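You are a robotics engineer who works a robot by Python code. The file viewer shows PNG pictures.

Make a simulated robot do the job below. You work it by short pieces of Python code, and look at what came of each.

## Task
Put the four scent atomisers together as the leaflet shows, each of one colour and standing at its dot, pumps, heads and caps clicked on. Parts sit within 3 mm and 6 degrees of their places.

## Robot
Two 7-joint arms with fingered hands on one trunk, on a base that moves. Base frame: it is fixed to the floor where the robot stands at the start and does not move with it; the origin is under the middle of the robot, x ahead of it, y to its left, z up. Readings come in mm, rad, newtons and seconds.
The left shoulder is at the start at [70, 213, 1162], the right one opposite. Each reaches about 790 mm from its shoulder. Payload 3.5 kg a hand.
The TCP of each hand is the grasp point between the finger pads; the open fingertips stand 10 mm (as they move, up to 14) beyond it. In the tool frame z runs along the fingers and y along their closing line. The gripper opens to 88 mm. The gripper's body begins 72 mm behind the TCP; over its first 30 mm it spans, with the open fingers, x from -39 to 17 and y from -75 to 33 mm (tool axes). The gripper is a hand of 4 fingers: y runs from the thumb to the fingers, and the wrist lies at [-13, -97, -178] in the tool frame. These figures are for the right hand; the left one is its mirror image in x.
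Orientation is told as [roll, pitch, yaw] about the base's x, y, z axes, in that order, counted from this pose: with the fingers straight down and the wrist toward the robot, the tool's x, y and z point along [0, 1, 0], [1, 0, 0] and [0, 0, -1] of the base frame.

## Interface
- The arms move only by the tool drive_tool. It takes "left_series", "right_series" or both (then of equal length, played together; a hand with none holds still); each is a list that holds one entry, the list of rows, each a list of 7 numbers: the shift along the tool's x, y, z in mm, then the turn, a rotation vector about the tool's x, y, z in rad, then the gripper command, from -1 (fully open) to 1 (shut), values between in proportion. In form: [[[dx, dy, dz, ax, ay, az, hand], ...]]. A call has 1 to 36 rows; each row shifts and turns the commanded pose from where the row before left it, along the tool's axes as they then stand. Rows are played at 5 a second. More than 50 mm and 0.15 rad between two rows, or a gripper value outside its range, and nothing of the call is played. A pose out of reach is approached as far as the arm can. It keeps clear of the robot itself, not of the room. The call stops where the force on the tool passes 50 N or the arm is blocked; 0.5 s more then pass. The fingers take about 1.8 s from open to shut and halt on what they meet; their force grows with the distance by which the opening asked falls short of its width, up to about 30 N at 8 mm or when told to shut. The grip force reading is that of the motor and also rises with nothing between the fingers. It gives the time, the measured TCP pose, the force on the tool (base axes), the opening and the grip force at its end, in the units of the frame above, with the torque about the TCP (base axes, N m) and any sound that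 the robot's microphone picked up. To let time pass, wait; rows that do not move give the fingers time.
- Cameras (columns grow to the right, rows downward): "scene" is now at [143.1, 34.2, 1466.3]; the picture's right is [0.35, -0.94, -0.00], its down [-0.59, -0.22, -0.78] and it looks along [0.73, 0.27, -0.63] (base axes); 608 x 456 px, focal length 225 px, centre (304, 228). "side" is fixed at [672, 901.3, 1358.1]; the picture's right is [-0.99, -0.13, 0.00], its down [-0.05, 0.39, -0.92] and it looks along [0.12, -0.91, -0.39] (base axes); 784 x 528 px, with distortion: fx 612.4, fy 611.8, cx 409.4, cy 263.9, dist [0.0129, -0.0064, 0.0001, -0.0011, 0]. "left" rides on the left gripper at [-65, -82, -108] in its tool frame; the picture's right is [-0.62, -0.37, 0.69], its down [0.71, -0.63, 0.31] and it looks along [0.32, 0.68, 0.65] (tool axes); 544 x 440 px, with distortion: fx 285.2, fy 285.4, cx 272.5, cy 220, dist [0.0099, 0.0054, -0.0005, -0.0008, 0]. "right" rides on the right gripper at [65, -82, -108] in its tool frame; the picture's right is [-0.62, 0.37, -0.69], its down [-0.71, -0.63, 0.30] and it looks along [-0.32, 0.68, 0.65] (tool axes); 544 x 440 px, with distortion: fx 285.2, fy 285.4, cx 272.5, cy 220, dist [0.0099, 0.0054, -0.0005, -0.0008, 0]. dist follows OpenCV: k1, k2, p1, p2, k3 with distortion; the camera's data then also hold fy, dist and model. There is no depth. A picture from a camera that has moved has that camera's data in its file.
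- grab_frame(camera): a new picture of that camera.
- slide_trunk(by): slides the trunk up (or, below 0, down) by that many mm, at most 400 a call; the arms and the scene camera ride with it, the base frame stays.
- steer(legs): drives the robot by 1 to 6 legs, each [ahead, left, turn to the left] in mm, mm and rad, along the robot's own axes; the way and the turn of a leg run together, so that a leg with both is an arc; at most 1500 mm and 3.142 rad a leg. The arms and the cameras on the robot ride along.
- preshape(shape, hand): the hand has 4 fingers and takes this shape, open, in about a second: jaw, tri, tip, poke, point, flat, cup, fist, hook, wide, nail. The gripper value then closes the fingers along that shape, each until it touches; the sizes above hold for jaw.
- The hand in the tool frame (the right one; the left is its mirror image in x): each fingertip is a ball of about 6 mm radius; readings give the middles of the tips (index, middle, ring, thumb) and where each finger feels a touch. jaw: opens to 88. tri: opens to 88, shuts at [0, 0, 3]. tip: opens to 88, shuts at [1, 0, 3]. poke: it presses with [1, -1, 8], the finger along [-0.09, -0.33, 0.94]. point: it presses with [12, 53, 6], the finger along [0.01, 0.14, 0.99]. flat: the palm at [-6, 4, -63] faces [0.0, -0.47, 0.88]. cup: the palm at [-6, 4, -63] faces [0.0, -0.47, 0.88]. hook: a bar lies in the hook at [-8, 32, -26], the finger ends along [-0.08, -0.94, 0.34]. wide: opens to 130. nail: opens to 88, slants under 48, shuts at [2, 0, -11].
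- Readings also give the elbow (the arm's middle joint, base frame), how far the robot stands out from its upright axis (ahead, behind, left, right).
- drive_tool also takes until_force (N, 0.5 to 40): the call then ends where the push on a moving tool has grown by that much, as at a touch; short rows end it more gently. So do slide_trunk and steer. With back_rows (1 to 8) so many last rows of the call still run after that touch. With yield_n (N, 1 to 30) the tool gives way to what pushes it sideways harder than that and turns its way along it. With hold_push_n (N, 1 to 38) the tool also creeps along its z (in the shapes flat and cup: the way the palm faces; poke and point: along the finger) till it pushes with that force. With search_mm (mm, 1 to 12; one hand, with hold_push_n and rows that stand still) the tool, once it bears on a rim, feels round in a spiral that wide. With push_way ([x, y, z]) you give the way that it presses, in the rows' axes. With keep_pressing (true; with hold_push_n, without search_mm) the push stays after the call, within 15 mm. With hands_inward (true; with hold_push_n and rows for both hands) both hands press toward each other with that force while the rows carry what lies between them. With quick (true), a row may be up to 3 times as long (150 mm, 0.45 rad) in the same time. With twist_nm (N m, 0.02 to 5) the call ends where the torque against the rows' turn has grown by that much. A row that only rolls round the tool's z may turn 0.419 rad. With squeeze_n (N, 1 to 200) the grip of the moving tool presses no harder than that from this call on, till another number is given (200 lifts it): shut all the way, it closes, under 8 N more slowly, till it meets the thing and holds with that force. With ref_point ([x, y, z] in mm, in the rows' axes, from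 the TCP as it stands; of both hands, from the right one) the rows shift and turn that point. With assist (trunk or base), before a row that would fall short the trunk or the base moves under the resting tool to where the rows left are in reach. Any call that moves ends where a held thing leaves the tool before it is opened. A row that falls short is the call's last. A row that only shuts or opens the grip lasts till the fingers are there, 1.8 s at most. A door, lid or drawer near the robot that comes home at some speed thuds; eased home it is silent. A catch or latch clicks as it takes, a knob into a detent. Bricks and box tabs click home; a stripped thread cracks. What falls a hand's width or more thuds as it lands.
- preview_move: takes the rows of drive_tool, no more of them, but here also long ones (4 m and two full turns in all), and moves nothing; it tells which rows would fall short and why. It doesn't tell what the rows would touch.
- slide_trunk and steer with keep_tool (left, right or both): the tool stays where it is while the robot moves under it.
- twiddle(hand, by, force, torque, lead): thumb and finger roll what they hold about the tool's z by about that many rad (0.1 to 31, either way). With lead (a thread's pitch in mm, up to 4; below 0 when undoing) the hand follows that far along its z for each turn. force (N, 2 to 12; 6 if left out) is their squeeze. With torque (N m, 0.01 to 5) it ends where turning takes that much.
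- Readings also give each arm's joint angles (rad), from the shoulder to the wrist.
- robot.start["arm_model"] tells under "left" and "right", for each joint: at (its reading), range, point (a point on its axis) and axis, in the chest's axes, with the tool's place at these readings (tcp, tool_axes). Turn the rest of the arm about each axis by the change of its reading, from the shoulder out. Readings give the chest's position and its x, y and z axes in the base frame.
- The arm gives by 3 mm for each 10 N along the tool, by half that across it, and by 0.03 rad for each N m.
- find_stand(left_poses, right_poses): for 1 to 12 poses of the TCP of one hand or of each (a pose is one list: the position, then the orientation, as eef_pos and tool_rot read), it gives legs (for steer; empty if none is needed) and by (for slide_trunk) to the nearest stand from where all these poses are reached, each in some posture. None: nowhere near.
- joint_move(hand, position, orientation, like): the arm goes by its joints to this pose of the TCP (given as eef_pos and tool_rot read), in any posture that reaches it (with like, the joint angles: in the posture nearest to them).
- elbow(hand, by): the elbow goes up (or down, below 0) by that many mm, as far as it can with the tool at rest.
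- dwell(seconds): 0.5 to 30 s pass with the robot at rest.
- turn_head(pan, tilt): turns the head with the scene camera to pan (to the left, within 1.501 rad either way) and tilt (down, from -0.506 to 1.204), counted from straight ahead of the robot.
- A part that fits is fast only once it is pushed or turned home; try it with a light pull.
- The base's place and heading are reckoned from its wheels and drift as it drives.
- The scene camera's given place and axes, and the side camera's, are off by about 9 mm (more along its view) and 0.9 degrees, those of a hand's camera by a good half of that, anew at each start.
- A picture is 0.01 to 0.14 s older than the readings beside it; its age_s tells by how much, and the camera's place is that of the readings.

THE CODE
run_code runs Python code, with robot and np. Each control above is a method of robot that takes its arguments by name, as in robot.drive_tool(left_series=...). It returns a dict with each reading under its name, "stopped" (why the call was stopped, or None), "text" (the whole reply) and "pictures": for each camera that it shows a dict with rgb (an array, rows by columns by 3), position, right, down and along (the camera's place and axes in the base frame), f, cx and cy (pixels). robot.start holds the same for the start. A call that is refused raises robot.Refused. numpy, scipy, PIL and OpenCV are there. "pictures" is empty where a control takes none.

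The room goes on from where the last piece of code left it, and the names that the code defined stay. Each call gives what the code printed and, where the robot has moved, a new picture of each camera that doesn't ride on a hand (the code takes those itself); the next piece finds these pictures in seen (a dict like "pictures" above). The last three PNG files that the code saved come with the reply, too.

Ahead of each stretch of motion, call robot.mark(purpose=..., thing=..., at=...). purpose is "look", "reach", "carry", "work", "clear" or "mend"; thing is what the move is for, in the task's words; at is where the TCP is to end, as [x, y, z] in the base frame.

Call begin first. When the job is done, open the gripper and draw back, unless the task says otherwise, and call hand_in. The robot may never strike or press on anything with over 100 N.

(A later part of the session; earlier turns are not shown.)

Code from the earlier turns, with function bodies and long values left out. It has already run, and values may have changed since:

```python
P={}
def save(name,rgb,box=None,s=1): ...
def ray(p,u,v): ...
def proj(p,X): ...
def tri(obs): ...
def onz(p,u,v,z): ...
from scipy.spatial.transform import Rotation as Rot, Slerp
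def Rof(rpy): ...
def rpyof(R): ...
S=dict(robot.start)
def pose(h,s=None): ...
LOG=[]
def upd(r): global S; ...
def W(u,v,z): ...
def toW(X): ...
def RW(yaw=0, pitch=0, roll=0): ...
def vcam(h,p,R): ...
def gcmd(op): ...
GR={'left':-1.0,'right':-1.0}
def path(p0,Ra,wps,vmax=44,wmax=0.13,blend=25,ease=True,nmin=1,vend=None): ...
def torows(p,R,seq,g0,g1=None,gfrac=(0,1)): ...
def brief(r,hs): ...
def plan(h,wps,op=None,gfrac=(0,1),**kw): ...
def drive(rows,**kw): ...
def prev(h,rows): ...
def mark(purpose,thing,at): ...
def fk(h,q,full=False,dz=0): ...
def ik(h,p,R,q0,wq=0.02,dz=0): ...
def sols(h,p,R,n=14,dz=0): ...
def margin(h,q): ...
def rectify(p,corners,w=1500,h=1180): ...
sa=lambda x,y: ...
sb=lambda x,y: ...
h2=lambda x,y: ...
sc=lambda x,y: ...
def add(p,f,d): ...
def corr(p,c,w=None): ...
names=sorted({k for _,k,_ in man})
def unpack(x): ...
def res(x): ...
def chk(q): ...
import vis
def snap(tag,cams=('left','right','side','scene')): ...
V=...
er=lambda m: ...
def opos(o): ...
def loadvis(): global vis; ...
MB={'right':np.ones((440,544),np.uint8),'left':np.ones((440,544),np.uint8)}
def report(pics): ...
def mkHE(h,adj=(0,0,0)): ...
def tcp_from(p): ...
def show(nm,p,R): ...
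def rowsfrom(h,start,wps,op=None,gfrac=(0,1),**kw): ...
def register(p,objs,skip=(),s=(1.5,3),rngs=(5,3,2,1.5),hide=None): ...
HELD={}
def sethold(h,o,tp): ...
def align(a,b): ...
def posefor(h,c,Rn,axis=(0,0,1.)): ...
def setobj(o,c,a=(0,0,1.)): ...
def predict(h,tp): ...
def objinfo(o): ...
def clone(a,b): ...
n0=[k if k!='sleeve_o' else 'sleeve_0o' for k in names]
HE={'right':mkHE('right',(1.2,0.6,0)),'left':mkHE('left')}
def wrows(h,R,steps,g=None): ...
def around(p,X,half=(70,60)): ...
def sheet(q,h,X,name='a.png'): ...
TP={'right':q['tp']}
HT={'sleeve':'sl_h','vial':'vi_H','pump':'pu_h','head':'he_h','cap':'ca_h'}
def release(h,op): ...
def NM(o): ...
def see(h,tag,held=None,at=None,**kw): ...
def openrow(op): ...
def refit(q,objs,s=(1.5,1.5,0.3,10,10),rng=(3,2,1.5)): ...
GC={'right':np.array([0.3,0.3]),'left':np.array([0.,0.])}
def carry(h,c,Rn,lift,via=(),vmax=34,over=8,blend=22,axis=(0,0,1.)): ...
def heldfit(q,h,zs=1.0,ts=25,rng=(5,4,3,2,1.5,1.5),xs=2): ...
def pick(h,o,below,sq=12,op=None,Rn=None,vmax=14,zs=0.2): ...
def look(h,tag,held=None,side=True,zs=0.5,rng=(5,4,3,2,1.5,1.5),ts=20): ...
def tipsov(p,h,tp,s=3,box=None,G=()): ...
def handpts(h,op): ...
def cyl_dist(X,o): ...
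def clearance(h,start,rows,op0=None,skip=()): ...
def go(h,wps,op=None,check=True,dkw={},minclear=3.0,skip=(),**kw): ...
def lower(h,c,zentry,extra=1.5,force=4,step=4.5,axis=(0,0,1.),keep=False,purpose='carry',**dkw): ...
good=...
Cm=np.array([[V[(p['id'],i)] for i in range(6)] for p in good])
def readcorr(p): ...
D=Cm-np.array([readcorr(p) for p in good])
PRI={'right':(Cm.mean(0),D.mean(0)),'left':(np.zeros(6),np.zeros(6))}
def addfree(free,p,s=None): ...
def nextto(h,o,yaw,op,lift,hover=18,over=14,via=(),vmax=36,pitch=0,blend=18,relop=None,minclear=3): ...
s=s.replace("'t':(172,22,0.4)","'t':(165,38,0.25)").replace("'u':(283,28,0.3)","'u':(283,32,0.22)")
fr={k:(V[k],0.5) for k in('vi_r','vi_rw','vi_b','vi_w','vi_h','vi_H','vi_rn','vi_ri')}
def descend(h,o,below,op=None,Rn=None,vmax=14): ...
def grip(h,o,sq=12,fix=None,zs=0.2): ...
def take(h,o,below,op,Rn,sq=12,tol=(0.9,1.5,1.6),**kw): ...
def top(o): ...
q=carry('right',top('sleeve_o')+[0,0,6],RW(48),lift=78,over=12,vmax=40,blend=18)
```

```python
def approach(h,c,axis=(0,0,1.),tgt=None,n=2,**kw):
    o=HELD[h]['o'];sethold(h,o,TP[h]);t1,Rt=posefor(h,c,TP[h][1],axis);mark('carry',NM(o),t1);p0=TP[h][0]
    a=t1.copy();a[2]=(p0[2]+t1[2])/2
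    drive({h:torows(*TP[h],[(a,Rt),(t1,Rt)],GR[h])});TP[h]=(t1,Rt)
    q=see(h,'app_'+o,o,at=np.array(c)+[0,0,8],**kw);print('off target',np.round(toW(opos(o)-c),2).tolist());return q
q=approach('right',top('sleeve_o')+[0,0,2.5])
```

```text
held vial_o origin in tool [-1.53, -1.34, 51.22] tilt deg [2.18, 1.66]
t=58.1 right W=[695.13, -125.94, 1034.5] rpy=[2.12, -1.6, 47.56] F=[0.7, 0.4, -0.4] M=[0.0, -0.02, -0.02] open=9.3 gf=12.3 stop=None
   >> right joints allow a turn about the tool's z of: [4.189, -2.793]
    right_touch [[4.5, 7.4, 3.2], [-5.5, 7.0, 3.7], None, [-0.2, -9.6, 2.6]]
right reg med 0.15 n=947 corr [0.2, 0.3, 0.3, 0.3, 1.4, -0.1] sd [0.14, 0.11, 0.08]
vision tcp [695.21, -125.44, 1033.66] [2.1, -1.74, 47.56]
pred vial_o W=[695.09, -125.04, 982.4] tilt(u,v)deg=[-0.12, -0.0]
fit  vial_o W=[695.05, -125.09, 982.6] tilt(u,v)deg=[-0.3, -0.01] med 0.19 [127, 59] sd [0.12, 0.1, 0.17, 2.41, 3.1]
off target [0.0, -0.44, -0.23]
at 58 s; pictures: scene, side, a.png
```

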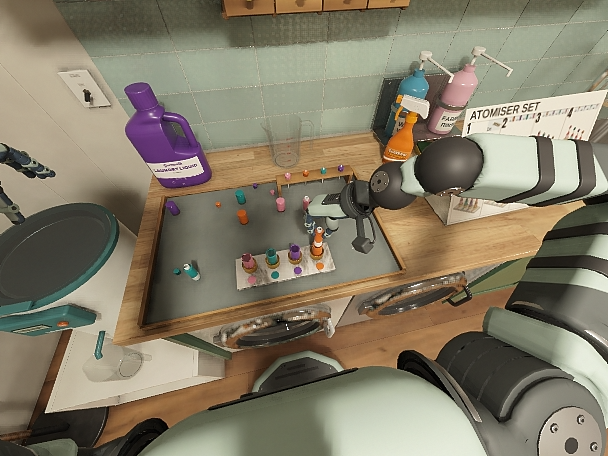

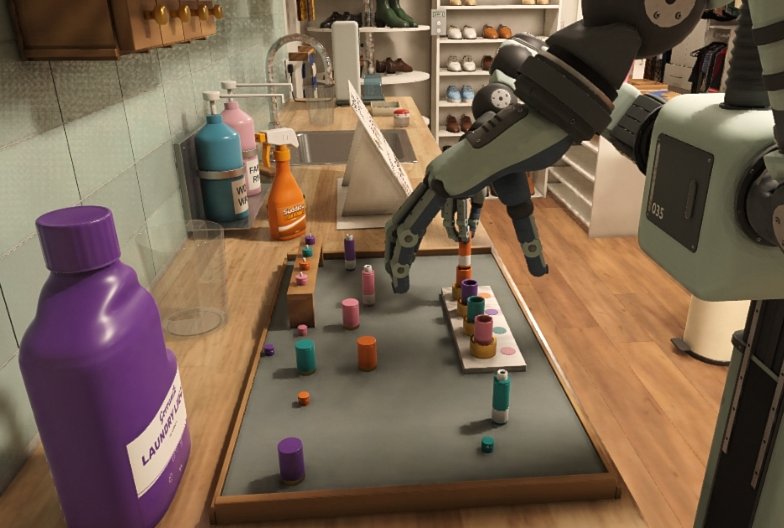

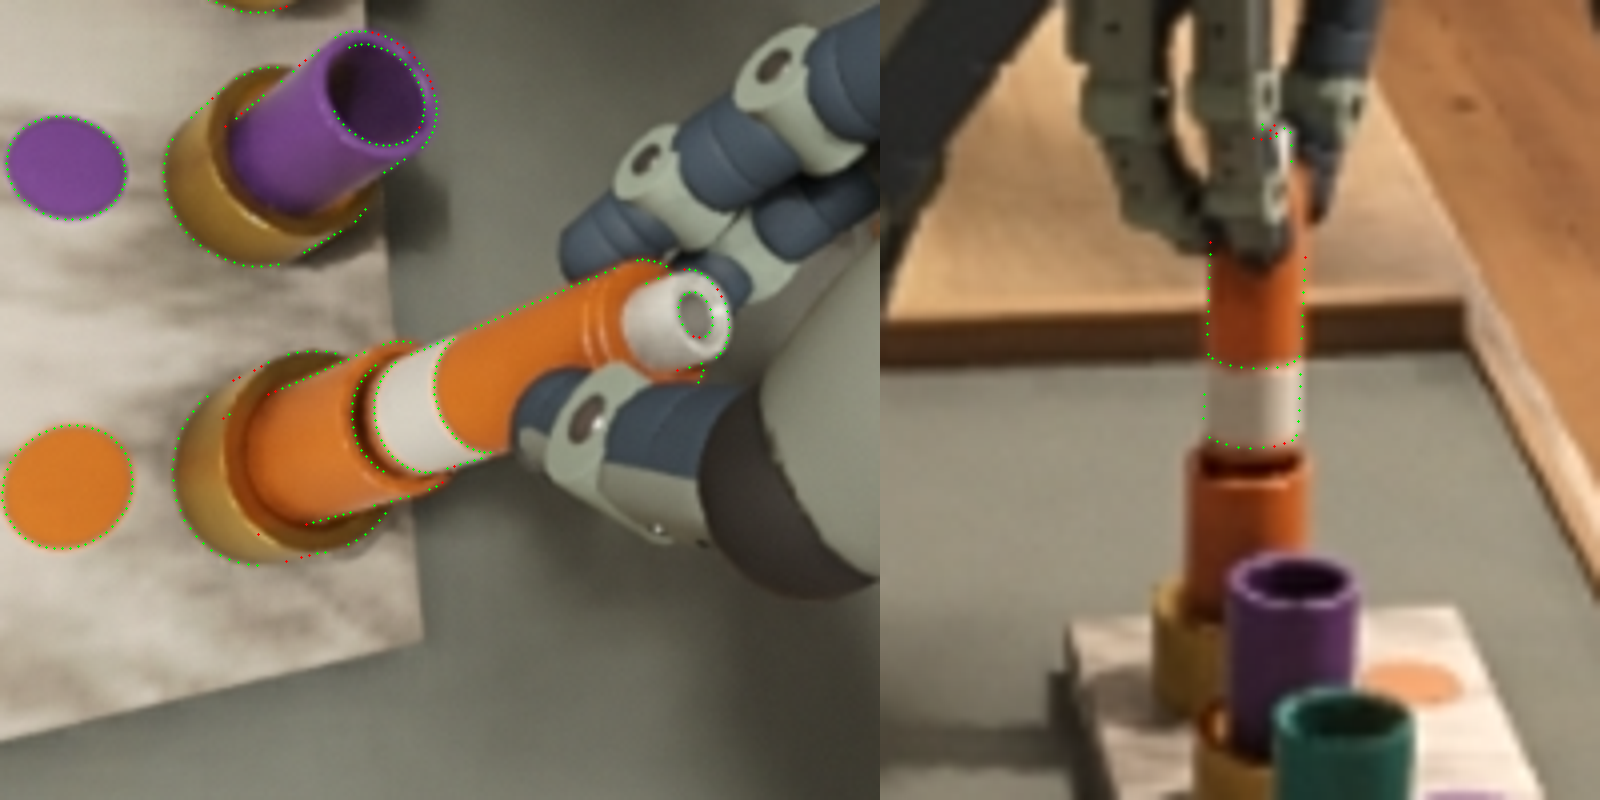

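```python
def slide(h,ctop,depth,force=4,step=5,axis=(0,0,1.),purpose='carry',**dkw):
    """held origin goes to ctop (mouth), then depth further down"""
    o=HELD[h]['o'];sethold(h,o,TP[h]);ax=np.array(axis,float)
    t1,Rt=posefor(h,np.array(ctop)+ax*0.8,TP[h][1],ax);t2,_=posefor(h,np.array(ctop)-ax*depth,TP[h][1],ax);mark(purpose,NM(o),t2)
    n=max(1,int(np.ceil(np.linalg.norm(t2-t1)/step)))
    seq=[(t1,Rt),(t1-ax*2,Rt)]+[(t1-ax*2+(t2-t1+ax*2)*(i+1)/n,Rt) for i in range(n)]
    r=drive({h:torows(*TP[h],seq,GR[h])},until_force=force,**dkw);TP[h]=(t2,Rt);return r
slide('right',top('sleeve_o'),48)
q=see('right','in_sleeve_o','vial_o',zs=1,at=top('sleeve_o'))
print('foot over plate',opos('vial_o')[2]-V['zplate'])
```

```text
held vial_o origin in tool [-1.52, -1.4, 51.02] tilt deg [2.32, 1.53]
t=61.1 right W=[694.72, -125.03, 992.3] rpy=[2.64, -1.38, 47.56] F=[1.1, 0.4, 0.8] M=[0.0, 0.02, -0.01] open=9.7 gf=11.8 stop=stopped in row 12 (right hand): the force on the tool changed by as much as was asked; the commanded pose now lies on the row's line, as far along as the tool got
   >> right joints allow a turn about the tool's z of: [4.189, -2.618] | stopped in row 12 (right hand): the force on the tool changed by as much as was asked; the commanded pose now lies on the row's line, as far along as the tool got
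    right_touch [[6.6, 6.2, 3.3], [-5.8, 7.5, 5.3], None, [0.2, -9.4, 3.0]]
right reg med 0.17 n=932 corr [0.2, -0.9, 1.4, -0.8, 1.2, 1.7] sd [0.11, 0.11, 0.09]
vision tcp [695.23, -123.52, 990.31] [2.63, -1.47, 47.56]
pred vial_o W=[694.56, -123.03, 939.25] tilt(u,v)deg=[0.27, -0.16]
fit  vial_o W=[694.42, -123.24, 939.81] tilt(u,v)deg=[-0.68, -0.4] med 0.24 [60, 15] sd [0.81, 0.61, 0.29, 9.94, 12.96]
foot over plate 8.79345106395192
at 61 s; pictures: scene, side, a.png
```

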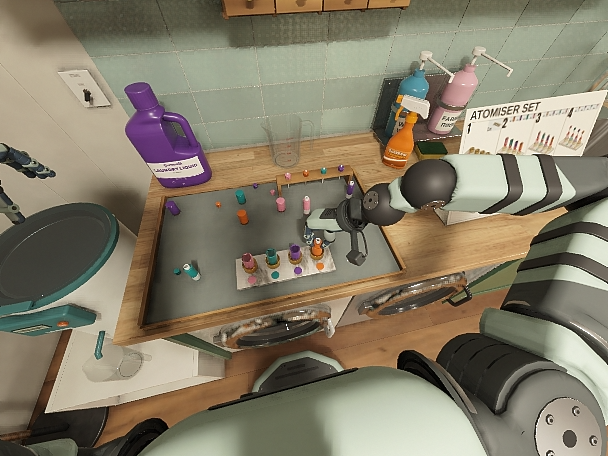

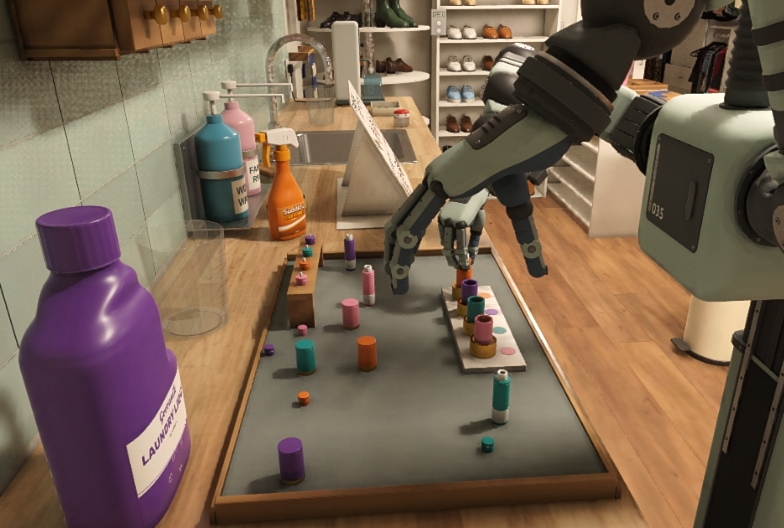

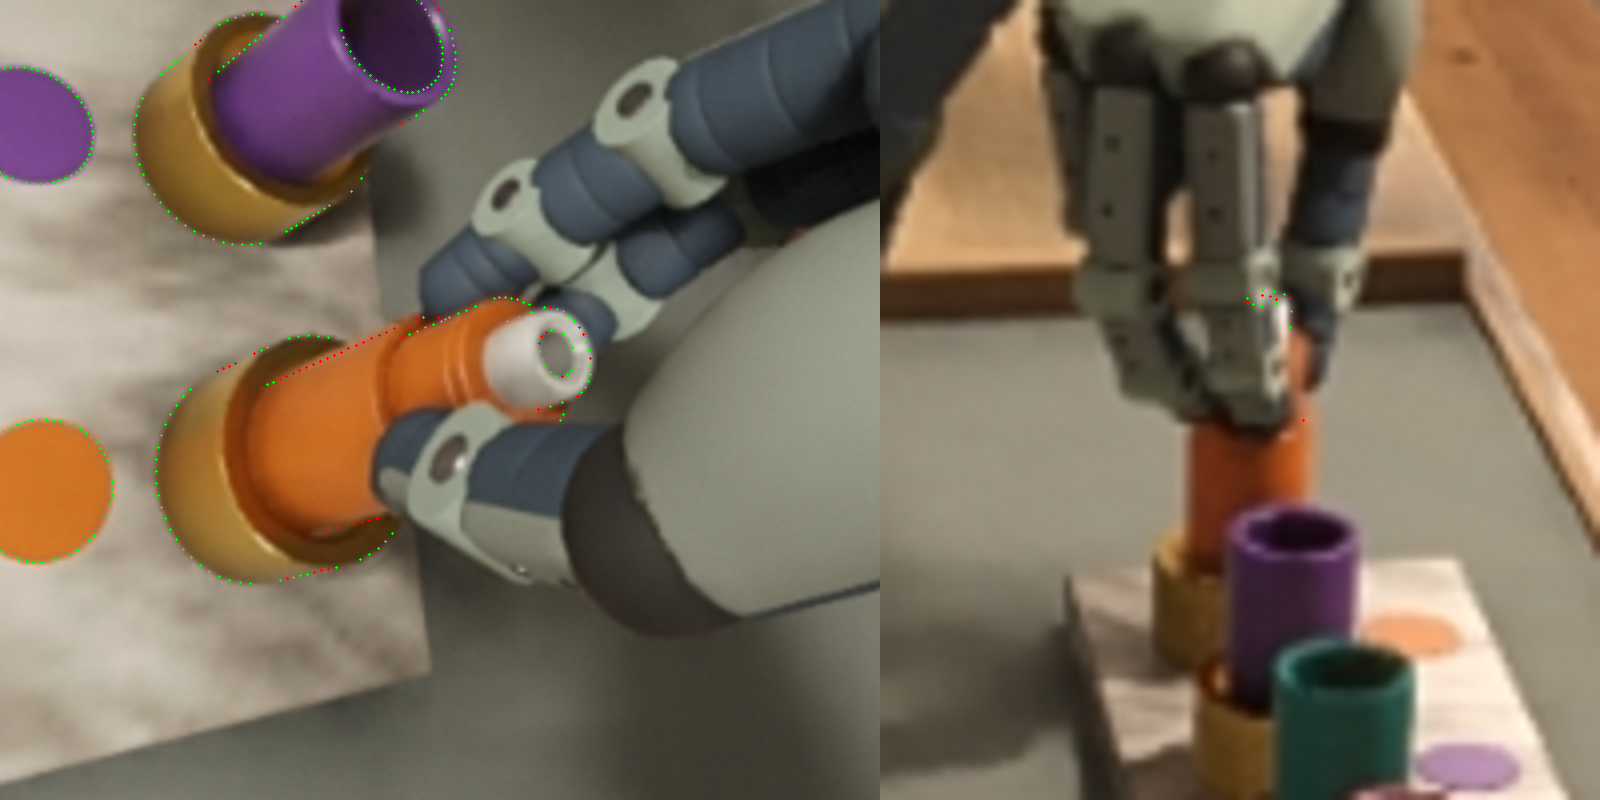

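```python
release('right',34);HELD['right']=None
setobj('vial_o',opos('sleeve_o')+[0,0,4])
q=see('right','rel_vial_o')
for z in(2,4,6,8):
    setobj('vial_o',opos('sleeve_o')+[0,0,z]);refit(q,['vial_o'],s=(0.6,0.6,3,5,5))
sheet(q,'right',top('sleeve_o'))
```

```text
t=62.6 right W=[694.21, -125.02, 992.1] rpy=[2.64, -1.38, 47.56] F=[-0.1, 0.5, 1.3] M=[-0.06, -0.02, 0.01] open=32.3 gf=0.1 stop=None
   >> right joints allow a turn about the tool's z of: [4.189, -2.618]
right reg med 0.19 n=1020 corr [0.4, -0.7, 1.0, -1.0, 0.1, 1.7] sd [0.1, 0.09, 0.08]
vision tcp [694.6, -123.76, 990.29] [2.67, -1.38, 47.58]
refit vial_o W=[694.67, -124.39, 934.92] tilt(u,v)deg=[-0.16, 0.04] [70, 24]
refit vial_o W=[694.61, -124.4, 935.01] tilt(u,v)deg=[-0.17, 0.03] [70, 24]
refit vial_o W=[695.02, -124.37, 937.57] tilt(u,v)deg=[-0.01, 0.09] [36, 24]
refit vial_o W=[694.77, -124.41, 937.96] tilt(u,v)deg=[-0.08, 0.07] [38, 22]
at 63 s; pictures: scene, side, a.png
```

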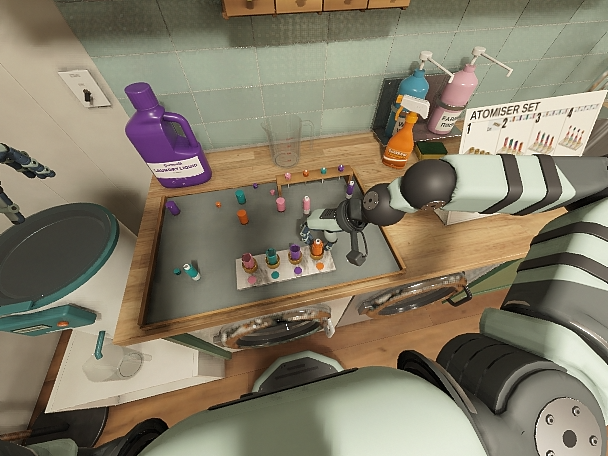

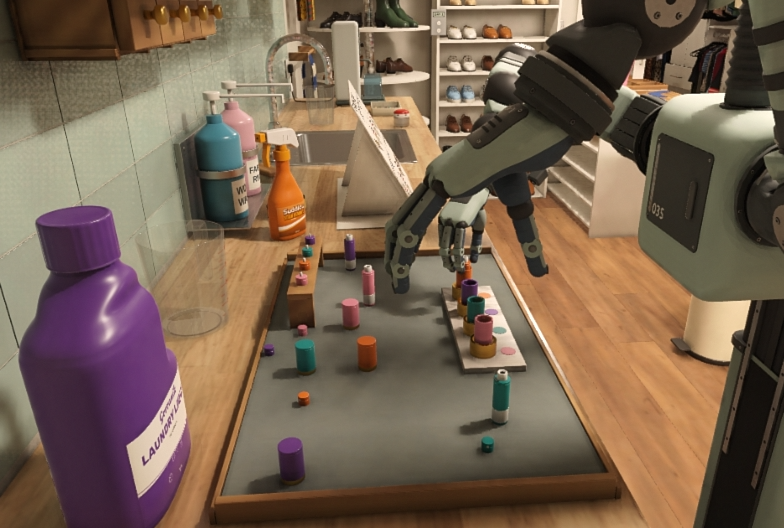

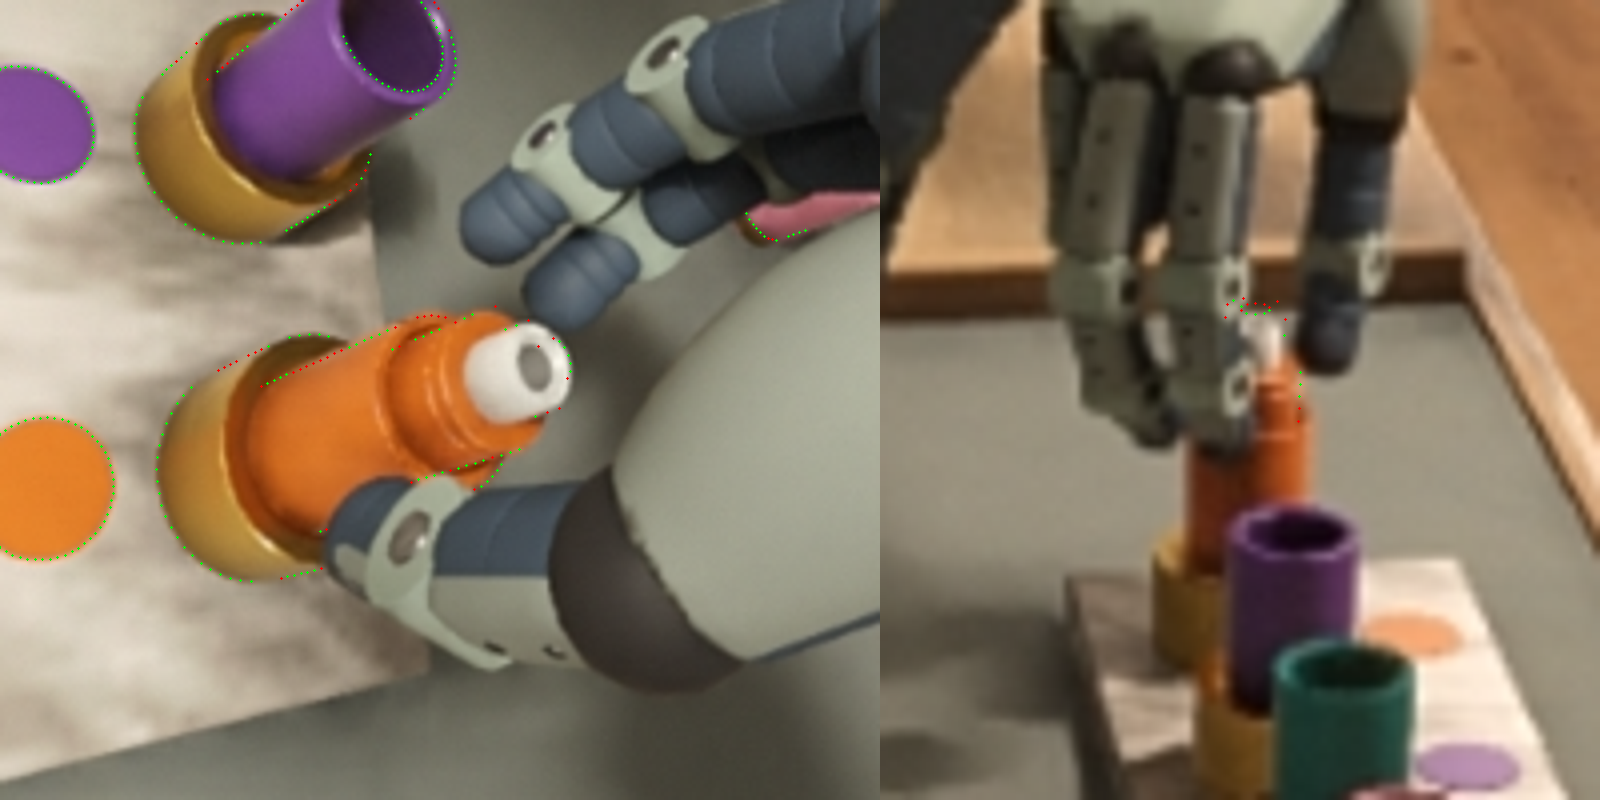

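```python
setobj('vial_o',opos('sleeve_o')+[0,0,4]);refit(q,['vial_o','sleeve_o'],s=(0.6,0.6,0.3,5,5))
q=nextto('right','vial_u',35,36,28,hover=14,over=14,vmax=42)
refit(q,['vial_u'],s=(1,1,0.1,3,3));sheet(q,'right',top('vial_u')-[0,0,20],'a.png');save('c.png',q['right']['rgb'],s=2)
```

```text
refit vial_o W=[694.58, -124.39, 935.01] tilt(u,v)deg=[-0.18, 0.06] [69, 24]
refit sleeve_o W=[695.2, -124.06, 931.09] tilt(u,v)deg=[-0.07, -0.2] [32, 19]
clear [(6.8, 'vial_o', 1), (8.4, 'sleeve_o', 1), (14.9, 'vial_u', 9), (17.9, 'sleeve_u', 1)]
t=64.9 right W=[874.17, -272.87, 1000.4] rpy=[-0.29, 0.0, 35.12] F=[0.4, 1.6, -0.4] M=[-0.03, -0.02, 0.03] open=34.3 gf=0.0 stop=None
   >> right joints allow a turn about the tool's z of: [2.443, -1.92]
right reg med 0.18 n=424 corr [1.0, 0.5, 0.7, -3.0, 0.5, 0.8] sd [0.18, 0.2, 0.12]
vision tcp [873.41, -272.26, 999.74] [-0.31, -0.05, 35.17]
target     [872.89, -272.5, 998.79] [0.0, 0.0, 35.0]
refit vial_u W=[872.83, -272.5, 920.94] tilt(u,v)deg=[-0.06, -0.02] [128, 51]
at 65 s; pictures: scene, side, a.png, c.png
```

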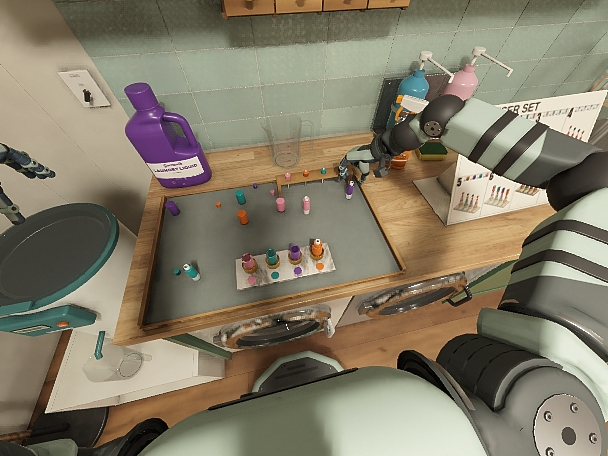

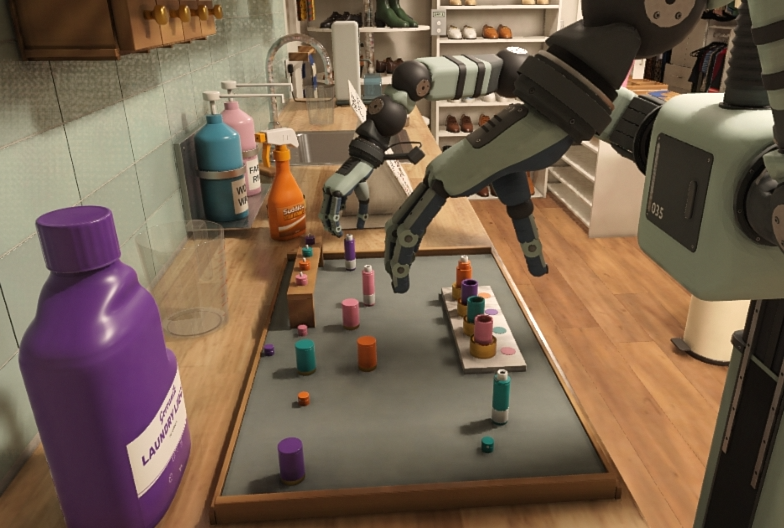

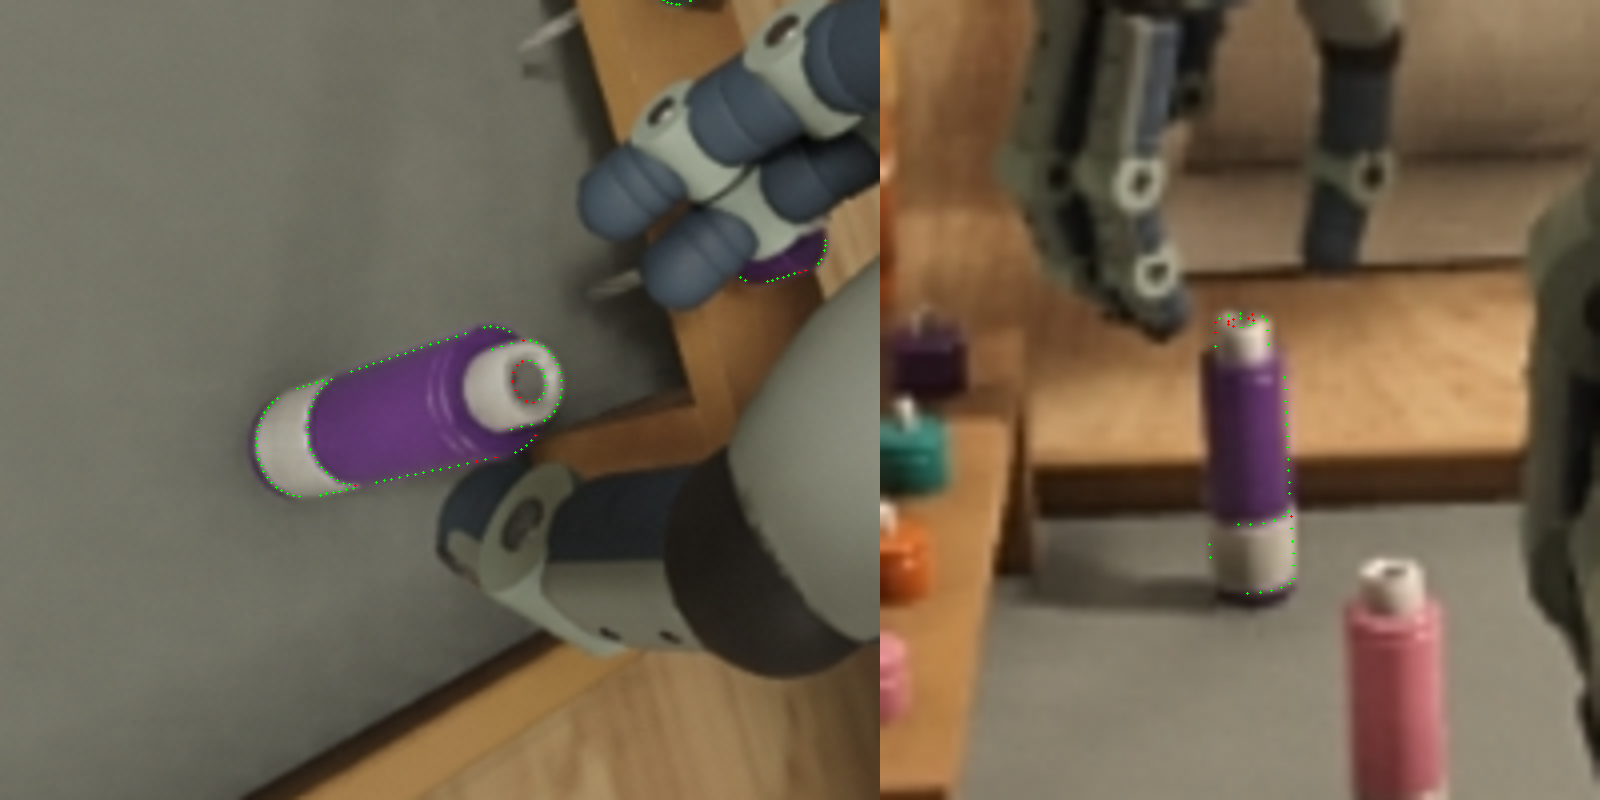

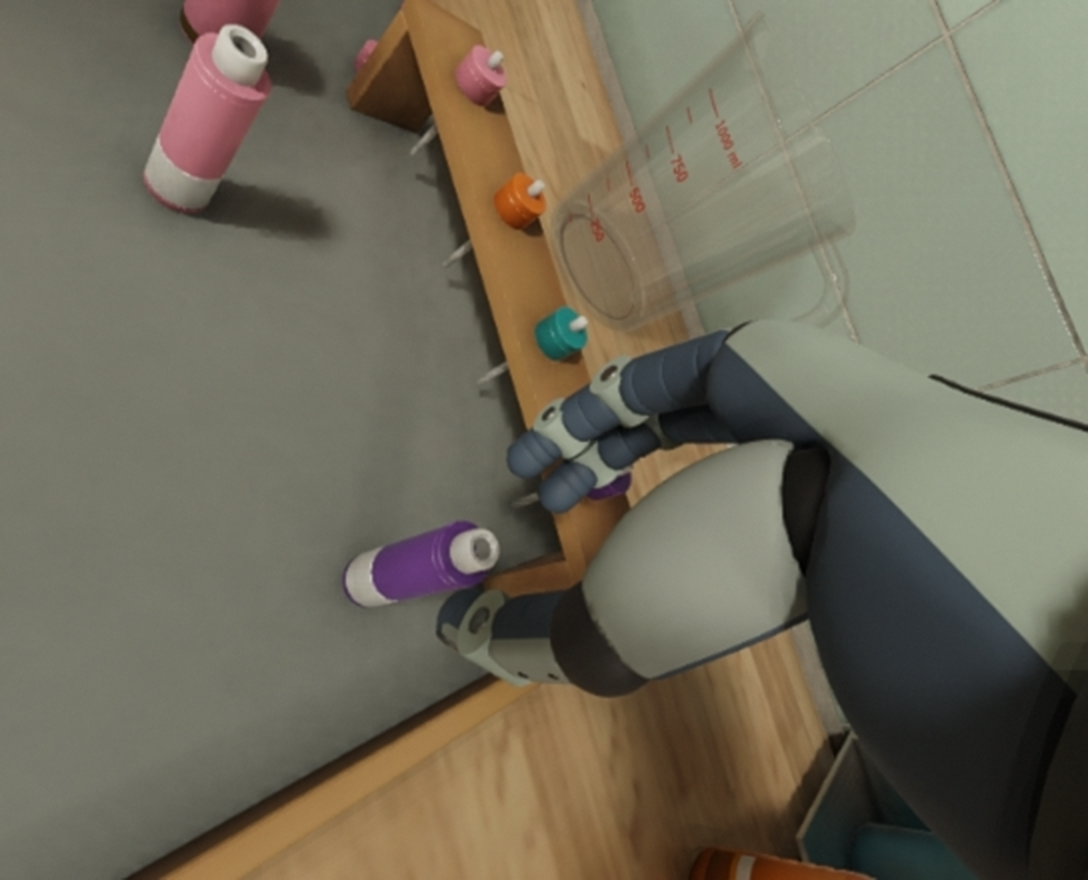

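```python
print('elbow',toW(S['right_elbow']))
q=take('right','vial_u',10,30,RW(35))
assert 6<S['right_opening']<18
def bring(h,o,dest,yaw,lift,gap=6,over=12,others=(),**kw):
    q=carry(h,top(dest)+[0,0,gap],RW(yaw),lift=lift,over=over,vmax=42,blend=18,**kw)
    refit(q,[dest,*others],s=(0.8,0.8,0.1,4,4));heldfit(q,h,0.5,20)
    print('off',np.round(toW(opos(o)-top(dest)),2).tolist());sheet(q,h,top(dest)+[0,0,10]);return q
q=bring('right','vial_u','sleeve_u',42,72)
```

```text
elbow [ 558.2 -456.1 1238.3]
t=65.9 right W=[873.88, -272.81, 976.3] rpy=[-0.29, -0.11, 35.12] F=[-0.1, 0.4, -0.2] M=[0.0, -0.02, -0.02] open=29.8 gf=0.0 stop=None
   >> right joints allow a turn about the tool's z of: [2.443, -1.92]
right reg med 0.18 n=363 corr [-1.2, -0.7, 0.1, -0.9, 0.4, 1.8] sd [0.17, 0.19, 0.13]
vision tcp [872.94, -273.13, 975.29] [-0.34, -0.15, 35.13]
left to go (tool) [0.31, -0.09, 0.5]
t=67.4 right W=[873.98, -272.83, 976.4] rpy=[-0.4, -0.11, 35.12] F=[-0.2, 0.5, -0.1] M=[0.03, -0.01, 0.02] open=12.8 gf=11.6 stop=None
   >> right joints allow a turn about the tool's z of: [2.443, -1.92]
    right_touch [[6.2, 7.3, 2.9], [-5.7, 6.9, 2.8], None, [0.6, -9.4, 1.7]]
right reg med 0.21 n=221 corr [-1.2, -0.7, 0.1, -1.1, 0.6, 1.5] sd [0.27, 0.25, 0.17]
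vision tcp [873.05, -273.31, 975.39] [-0.38, -0.14, 35.13]
moved [-0.21, -2.31, 0.3] vial_u W=[872.61, -274.81, 921.25] tilt(u,v)deg=[1.13, 2.36] [[6.9, 11.0, 3.1], [-8.0, 10.2, 3.1], [-21.3, -6.4, -49.1], [0.3, -12.3, 0.9]]
held vial_u origin in tool [-0.61, -1.35, 54.14] tilt deg [0.9, 2.42]
clear [(6.0, 'sleeve_u', 11), (20.0, 'vial_o', 9), (23.1, 'sleeve_o', 9), (28.4, 'pump_u', 1)]
t=70.1 right W=[694.06, -69.83, 1044.4] rpy=[1.43, -2.35, 41.6] F=[0.3, -0.5, 0.0] M=[-0.02, 0.0, 0.0] open=11.4 gf=12.2 stop=None
   >> right joints allow a turn about the tool's z of: [2.269, -2.793]
    right_touch [[5.7, 6.3, 2.9], [-5.5, 6.9, 3.3], None, [0.7, -9.0, 2.4]]
target     [695.21, -70.19, 1040.46] [0.9, -2.42, 41.98]
right reg med 0.16 n=977 corr [0.5, 0.1, 1.1, 0.7, 2.2, 0.0] sd [0.12, 0.12, 0.06]
vision tcp [694.47, -69.3, 1042.54] [1.4, -2.36, 41.6]
pred vial_u W=[694.65, -68.18, 988.39] tilt(u,v)deg=[0.37, -0.34]
fit  vial_u W=[693.05, -67.61, 988.93] tilt(u,v)deg=[1.13, -1.0] med 0.19 [130, 53] sd [0.13, 0.1, 0.16, 2.35, 3.42]
off target [-2.7, 1.77, 2.62]
refit sleeve_u W=[696.26, -69.28, 931.01] tilt(u,v)deg=[-0.03, -0.03] [15, 6]
fit  vial_u W=[693.05, -67.61, 988.93] tilt(u,v)deg=[1.13, -1.0] med 0.19 [130, 53] sd [0.13, 0.1, 0.16, 2.35, 3.41]
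off [-3.19, 1.69, 8.62]
at 70 s; pictures: scene, side, b.png, a.png
```

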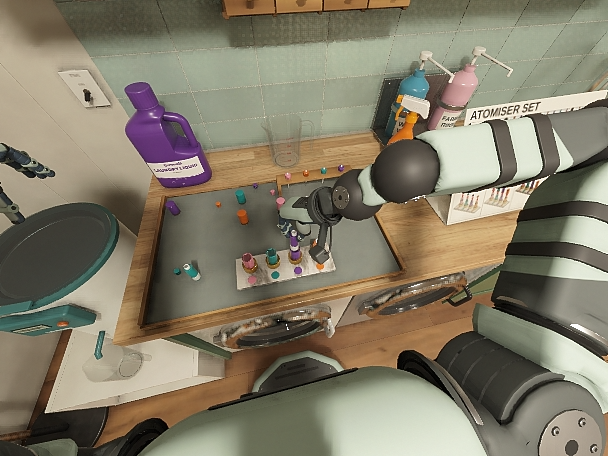

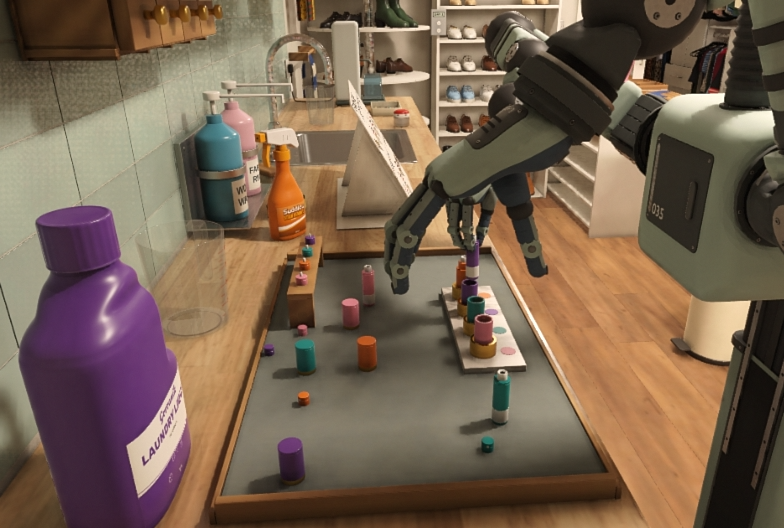

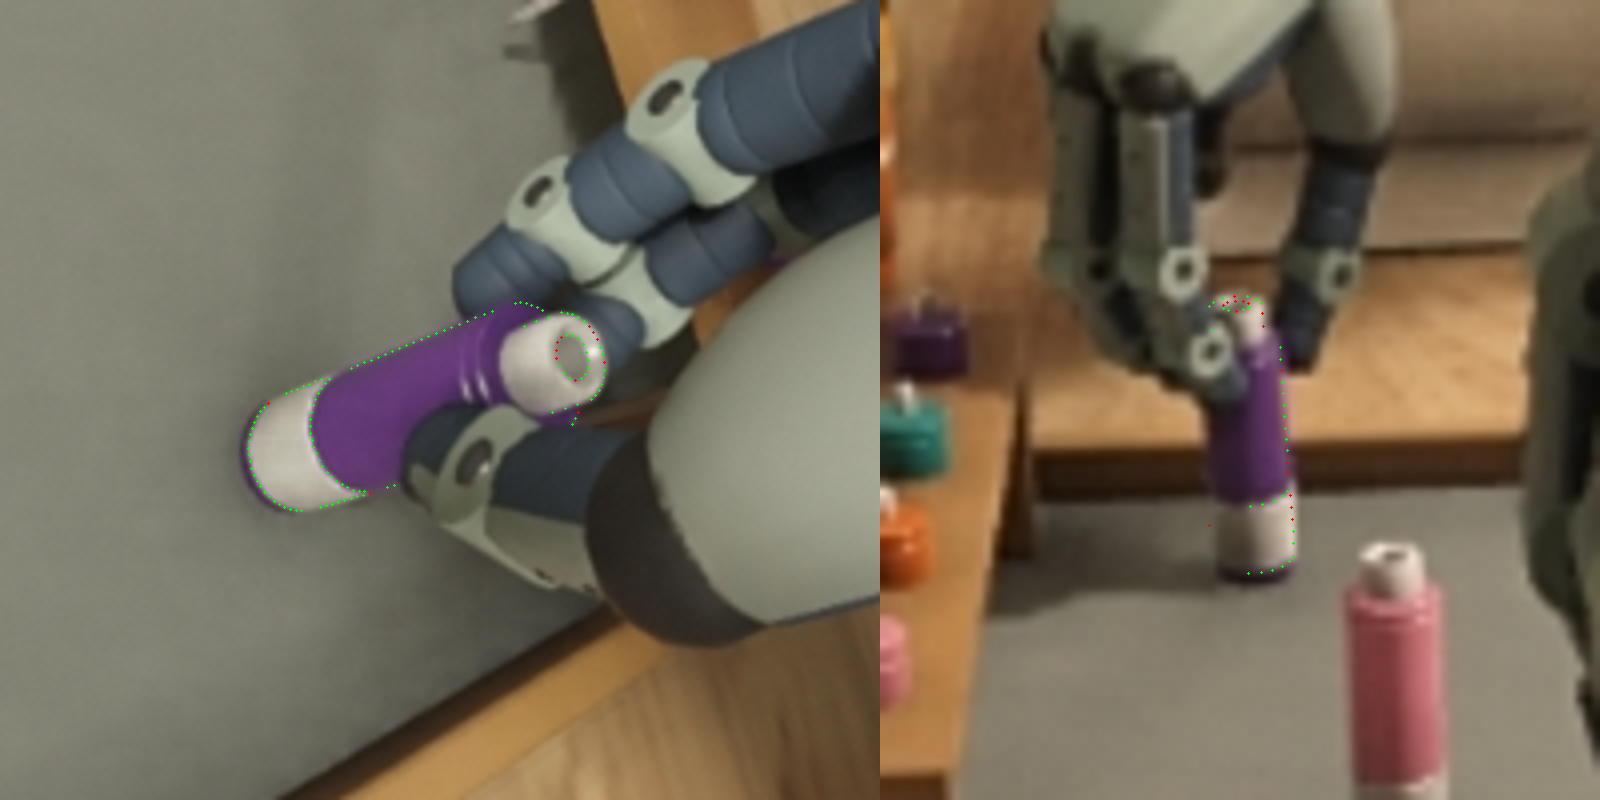

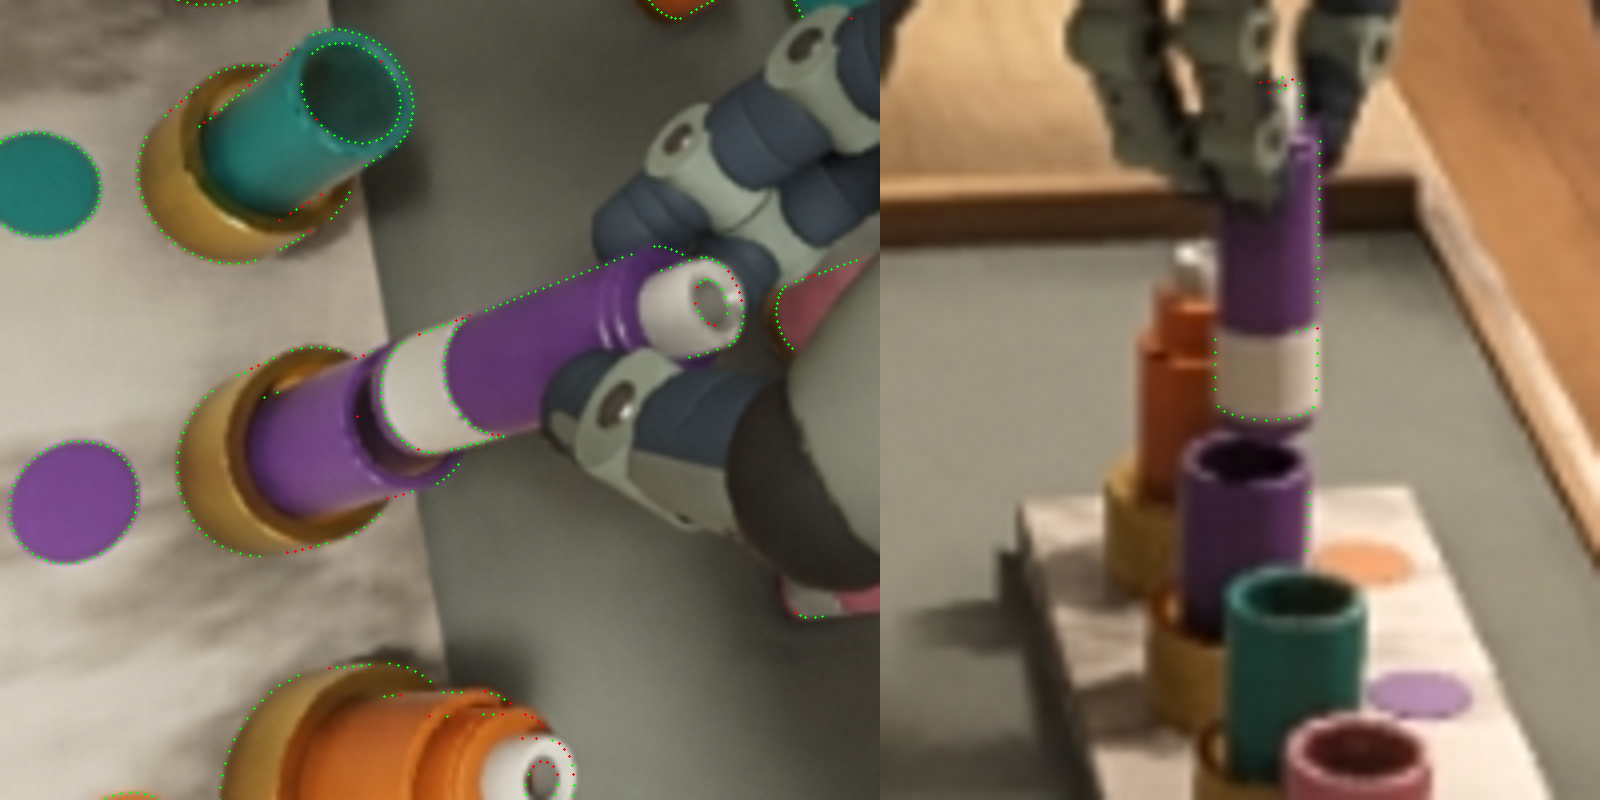

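```python
vis.HUE['u']=(288,45,0.18)
s=open('vis.py').read().replace("'u':(283,32,0.22)","'u':(288,45,0.18)").replace("def edges(g,rng,thr=7)","def edges(g,rng,thr=5)");open('vis.py','w').write(s);loadvis()
refit(q,['sleeve_u'],s=(0.8,0.8,0.1,4,4));heldfit(q,'right',0.5,20)
q=approach('right',top('sleeve_u')+[0,0,2.5])
```

```text
refit sleeve_u W=[695.77, -69.35, 930.98] tilt(u,v)deg=[-0.12, -0.05] [38, 43]
fit  vial_u W=[693.07, -67.62, 988.88] tilt(u,v)deg=[1.18, -0.99] med 0.19 [138, 70] sd [0.12, 0.1, 0.14, 2.32, 3.35]
held vial_u origin in tool [0.87, -2.15, 53.67] tilt deg [-0.12, 2.58]
t=70.8 right W=[694.87, -70.32, 1037.1] rpy=[-0.06, -2.69, 41.83] F=[-0.9, 0.7, 0.2] M=[0.02, -0.04, -0.02] open=11.4 gf=12.6 stop=None
   >> right joints allow a turn about the tool's z of: [2.094, -2.793]
    right_touch [[6.3, 7.5, 2.8], [-5.0, 7.1, 3.0], None, [0.2, -8.9, 1.7]]
right reg med 0.18 n=1052 corr [1.3, 0.1, 1.8, 0.4, 0.8, 0.2] sd [0.11, 0.11, 0.06]
vision tcp [696.18, -69.65, 1035.76] [-0.0, -2.75, 41.72]
pred vial_u W=[695.92, -68.72, 982.05] tilt(u,v)deg=[-0.05, -0.2]
fit  vial_u W=[695.91, -68.72, 982.03] tilt(u,v)deg=[-0.08, -0.19] med 0.19 [138, 69] sd [0.12, 0.09, 0.15, 2.23, 3.32]
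off target [0.24, 0.67, -0.75]
at 71 s; pictures: scene, side, a.png
```

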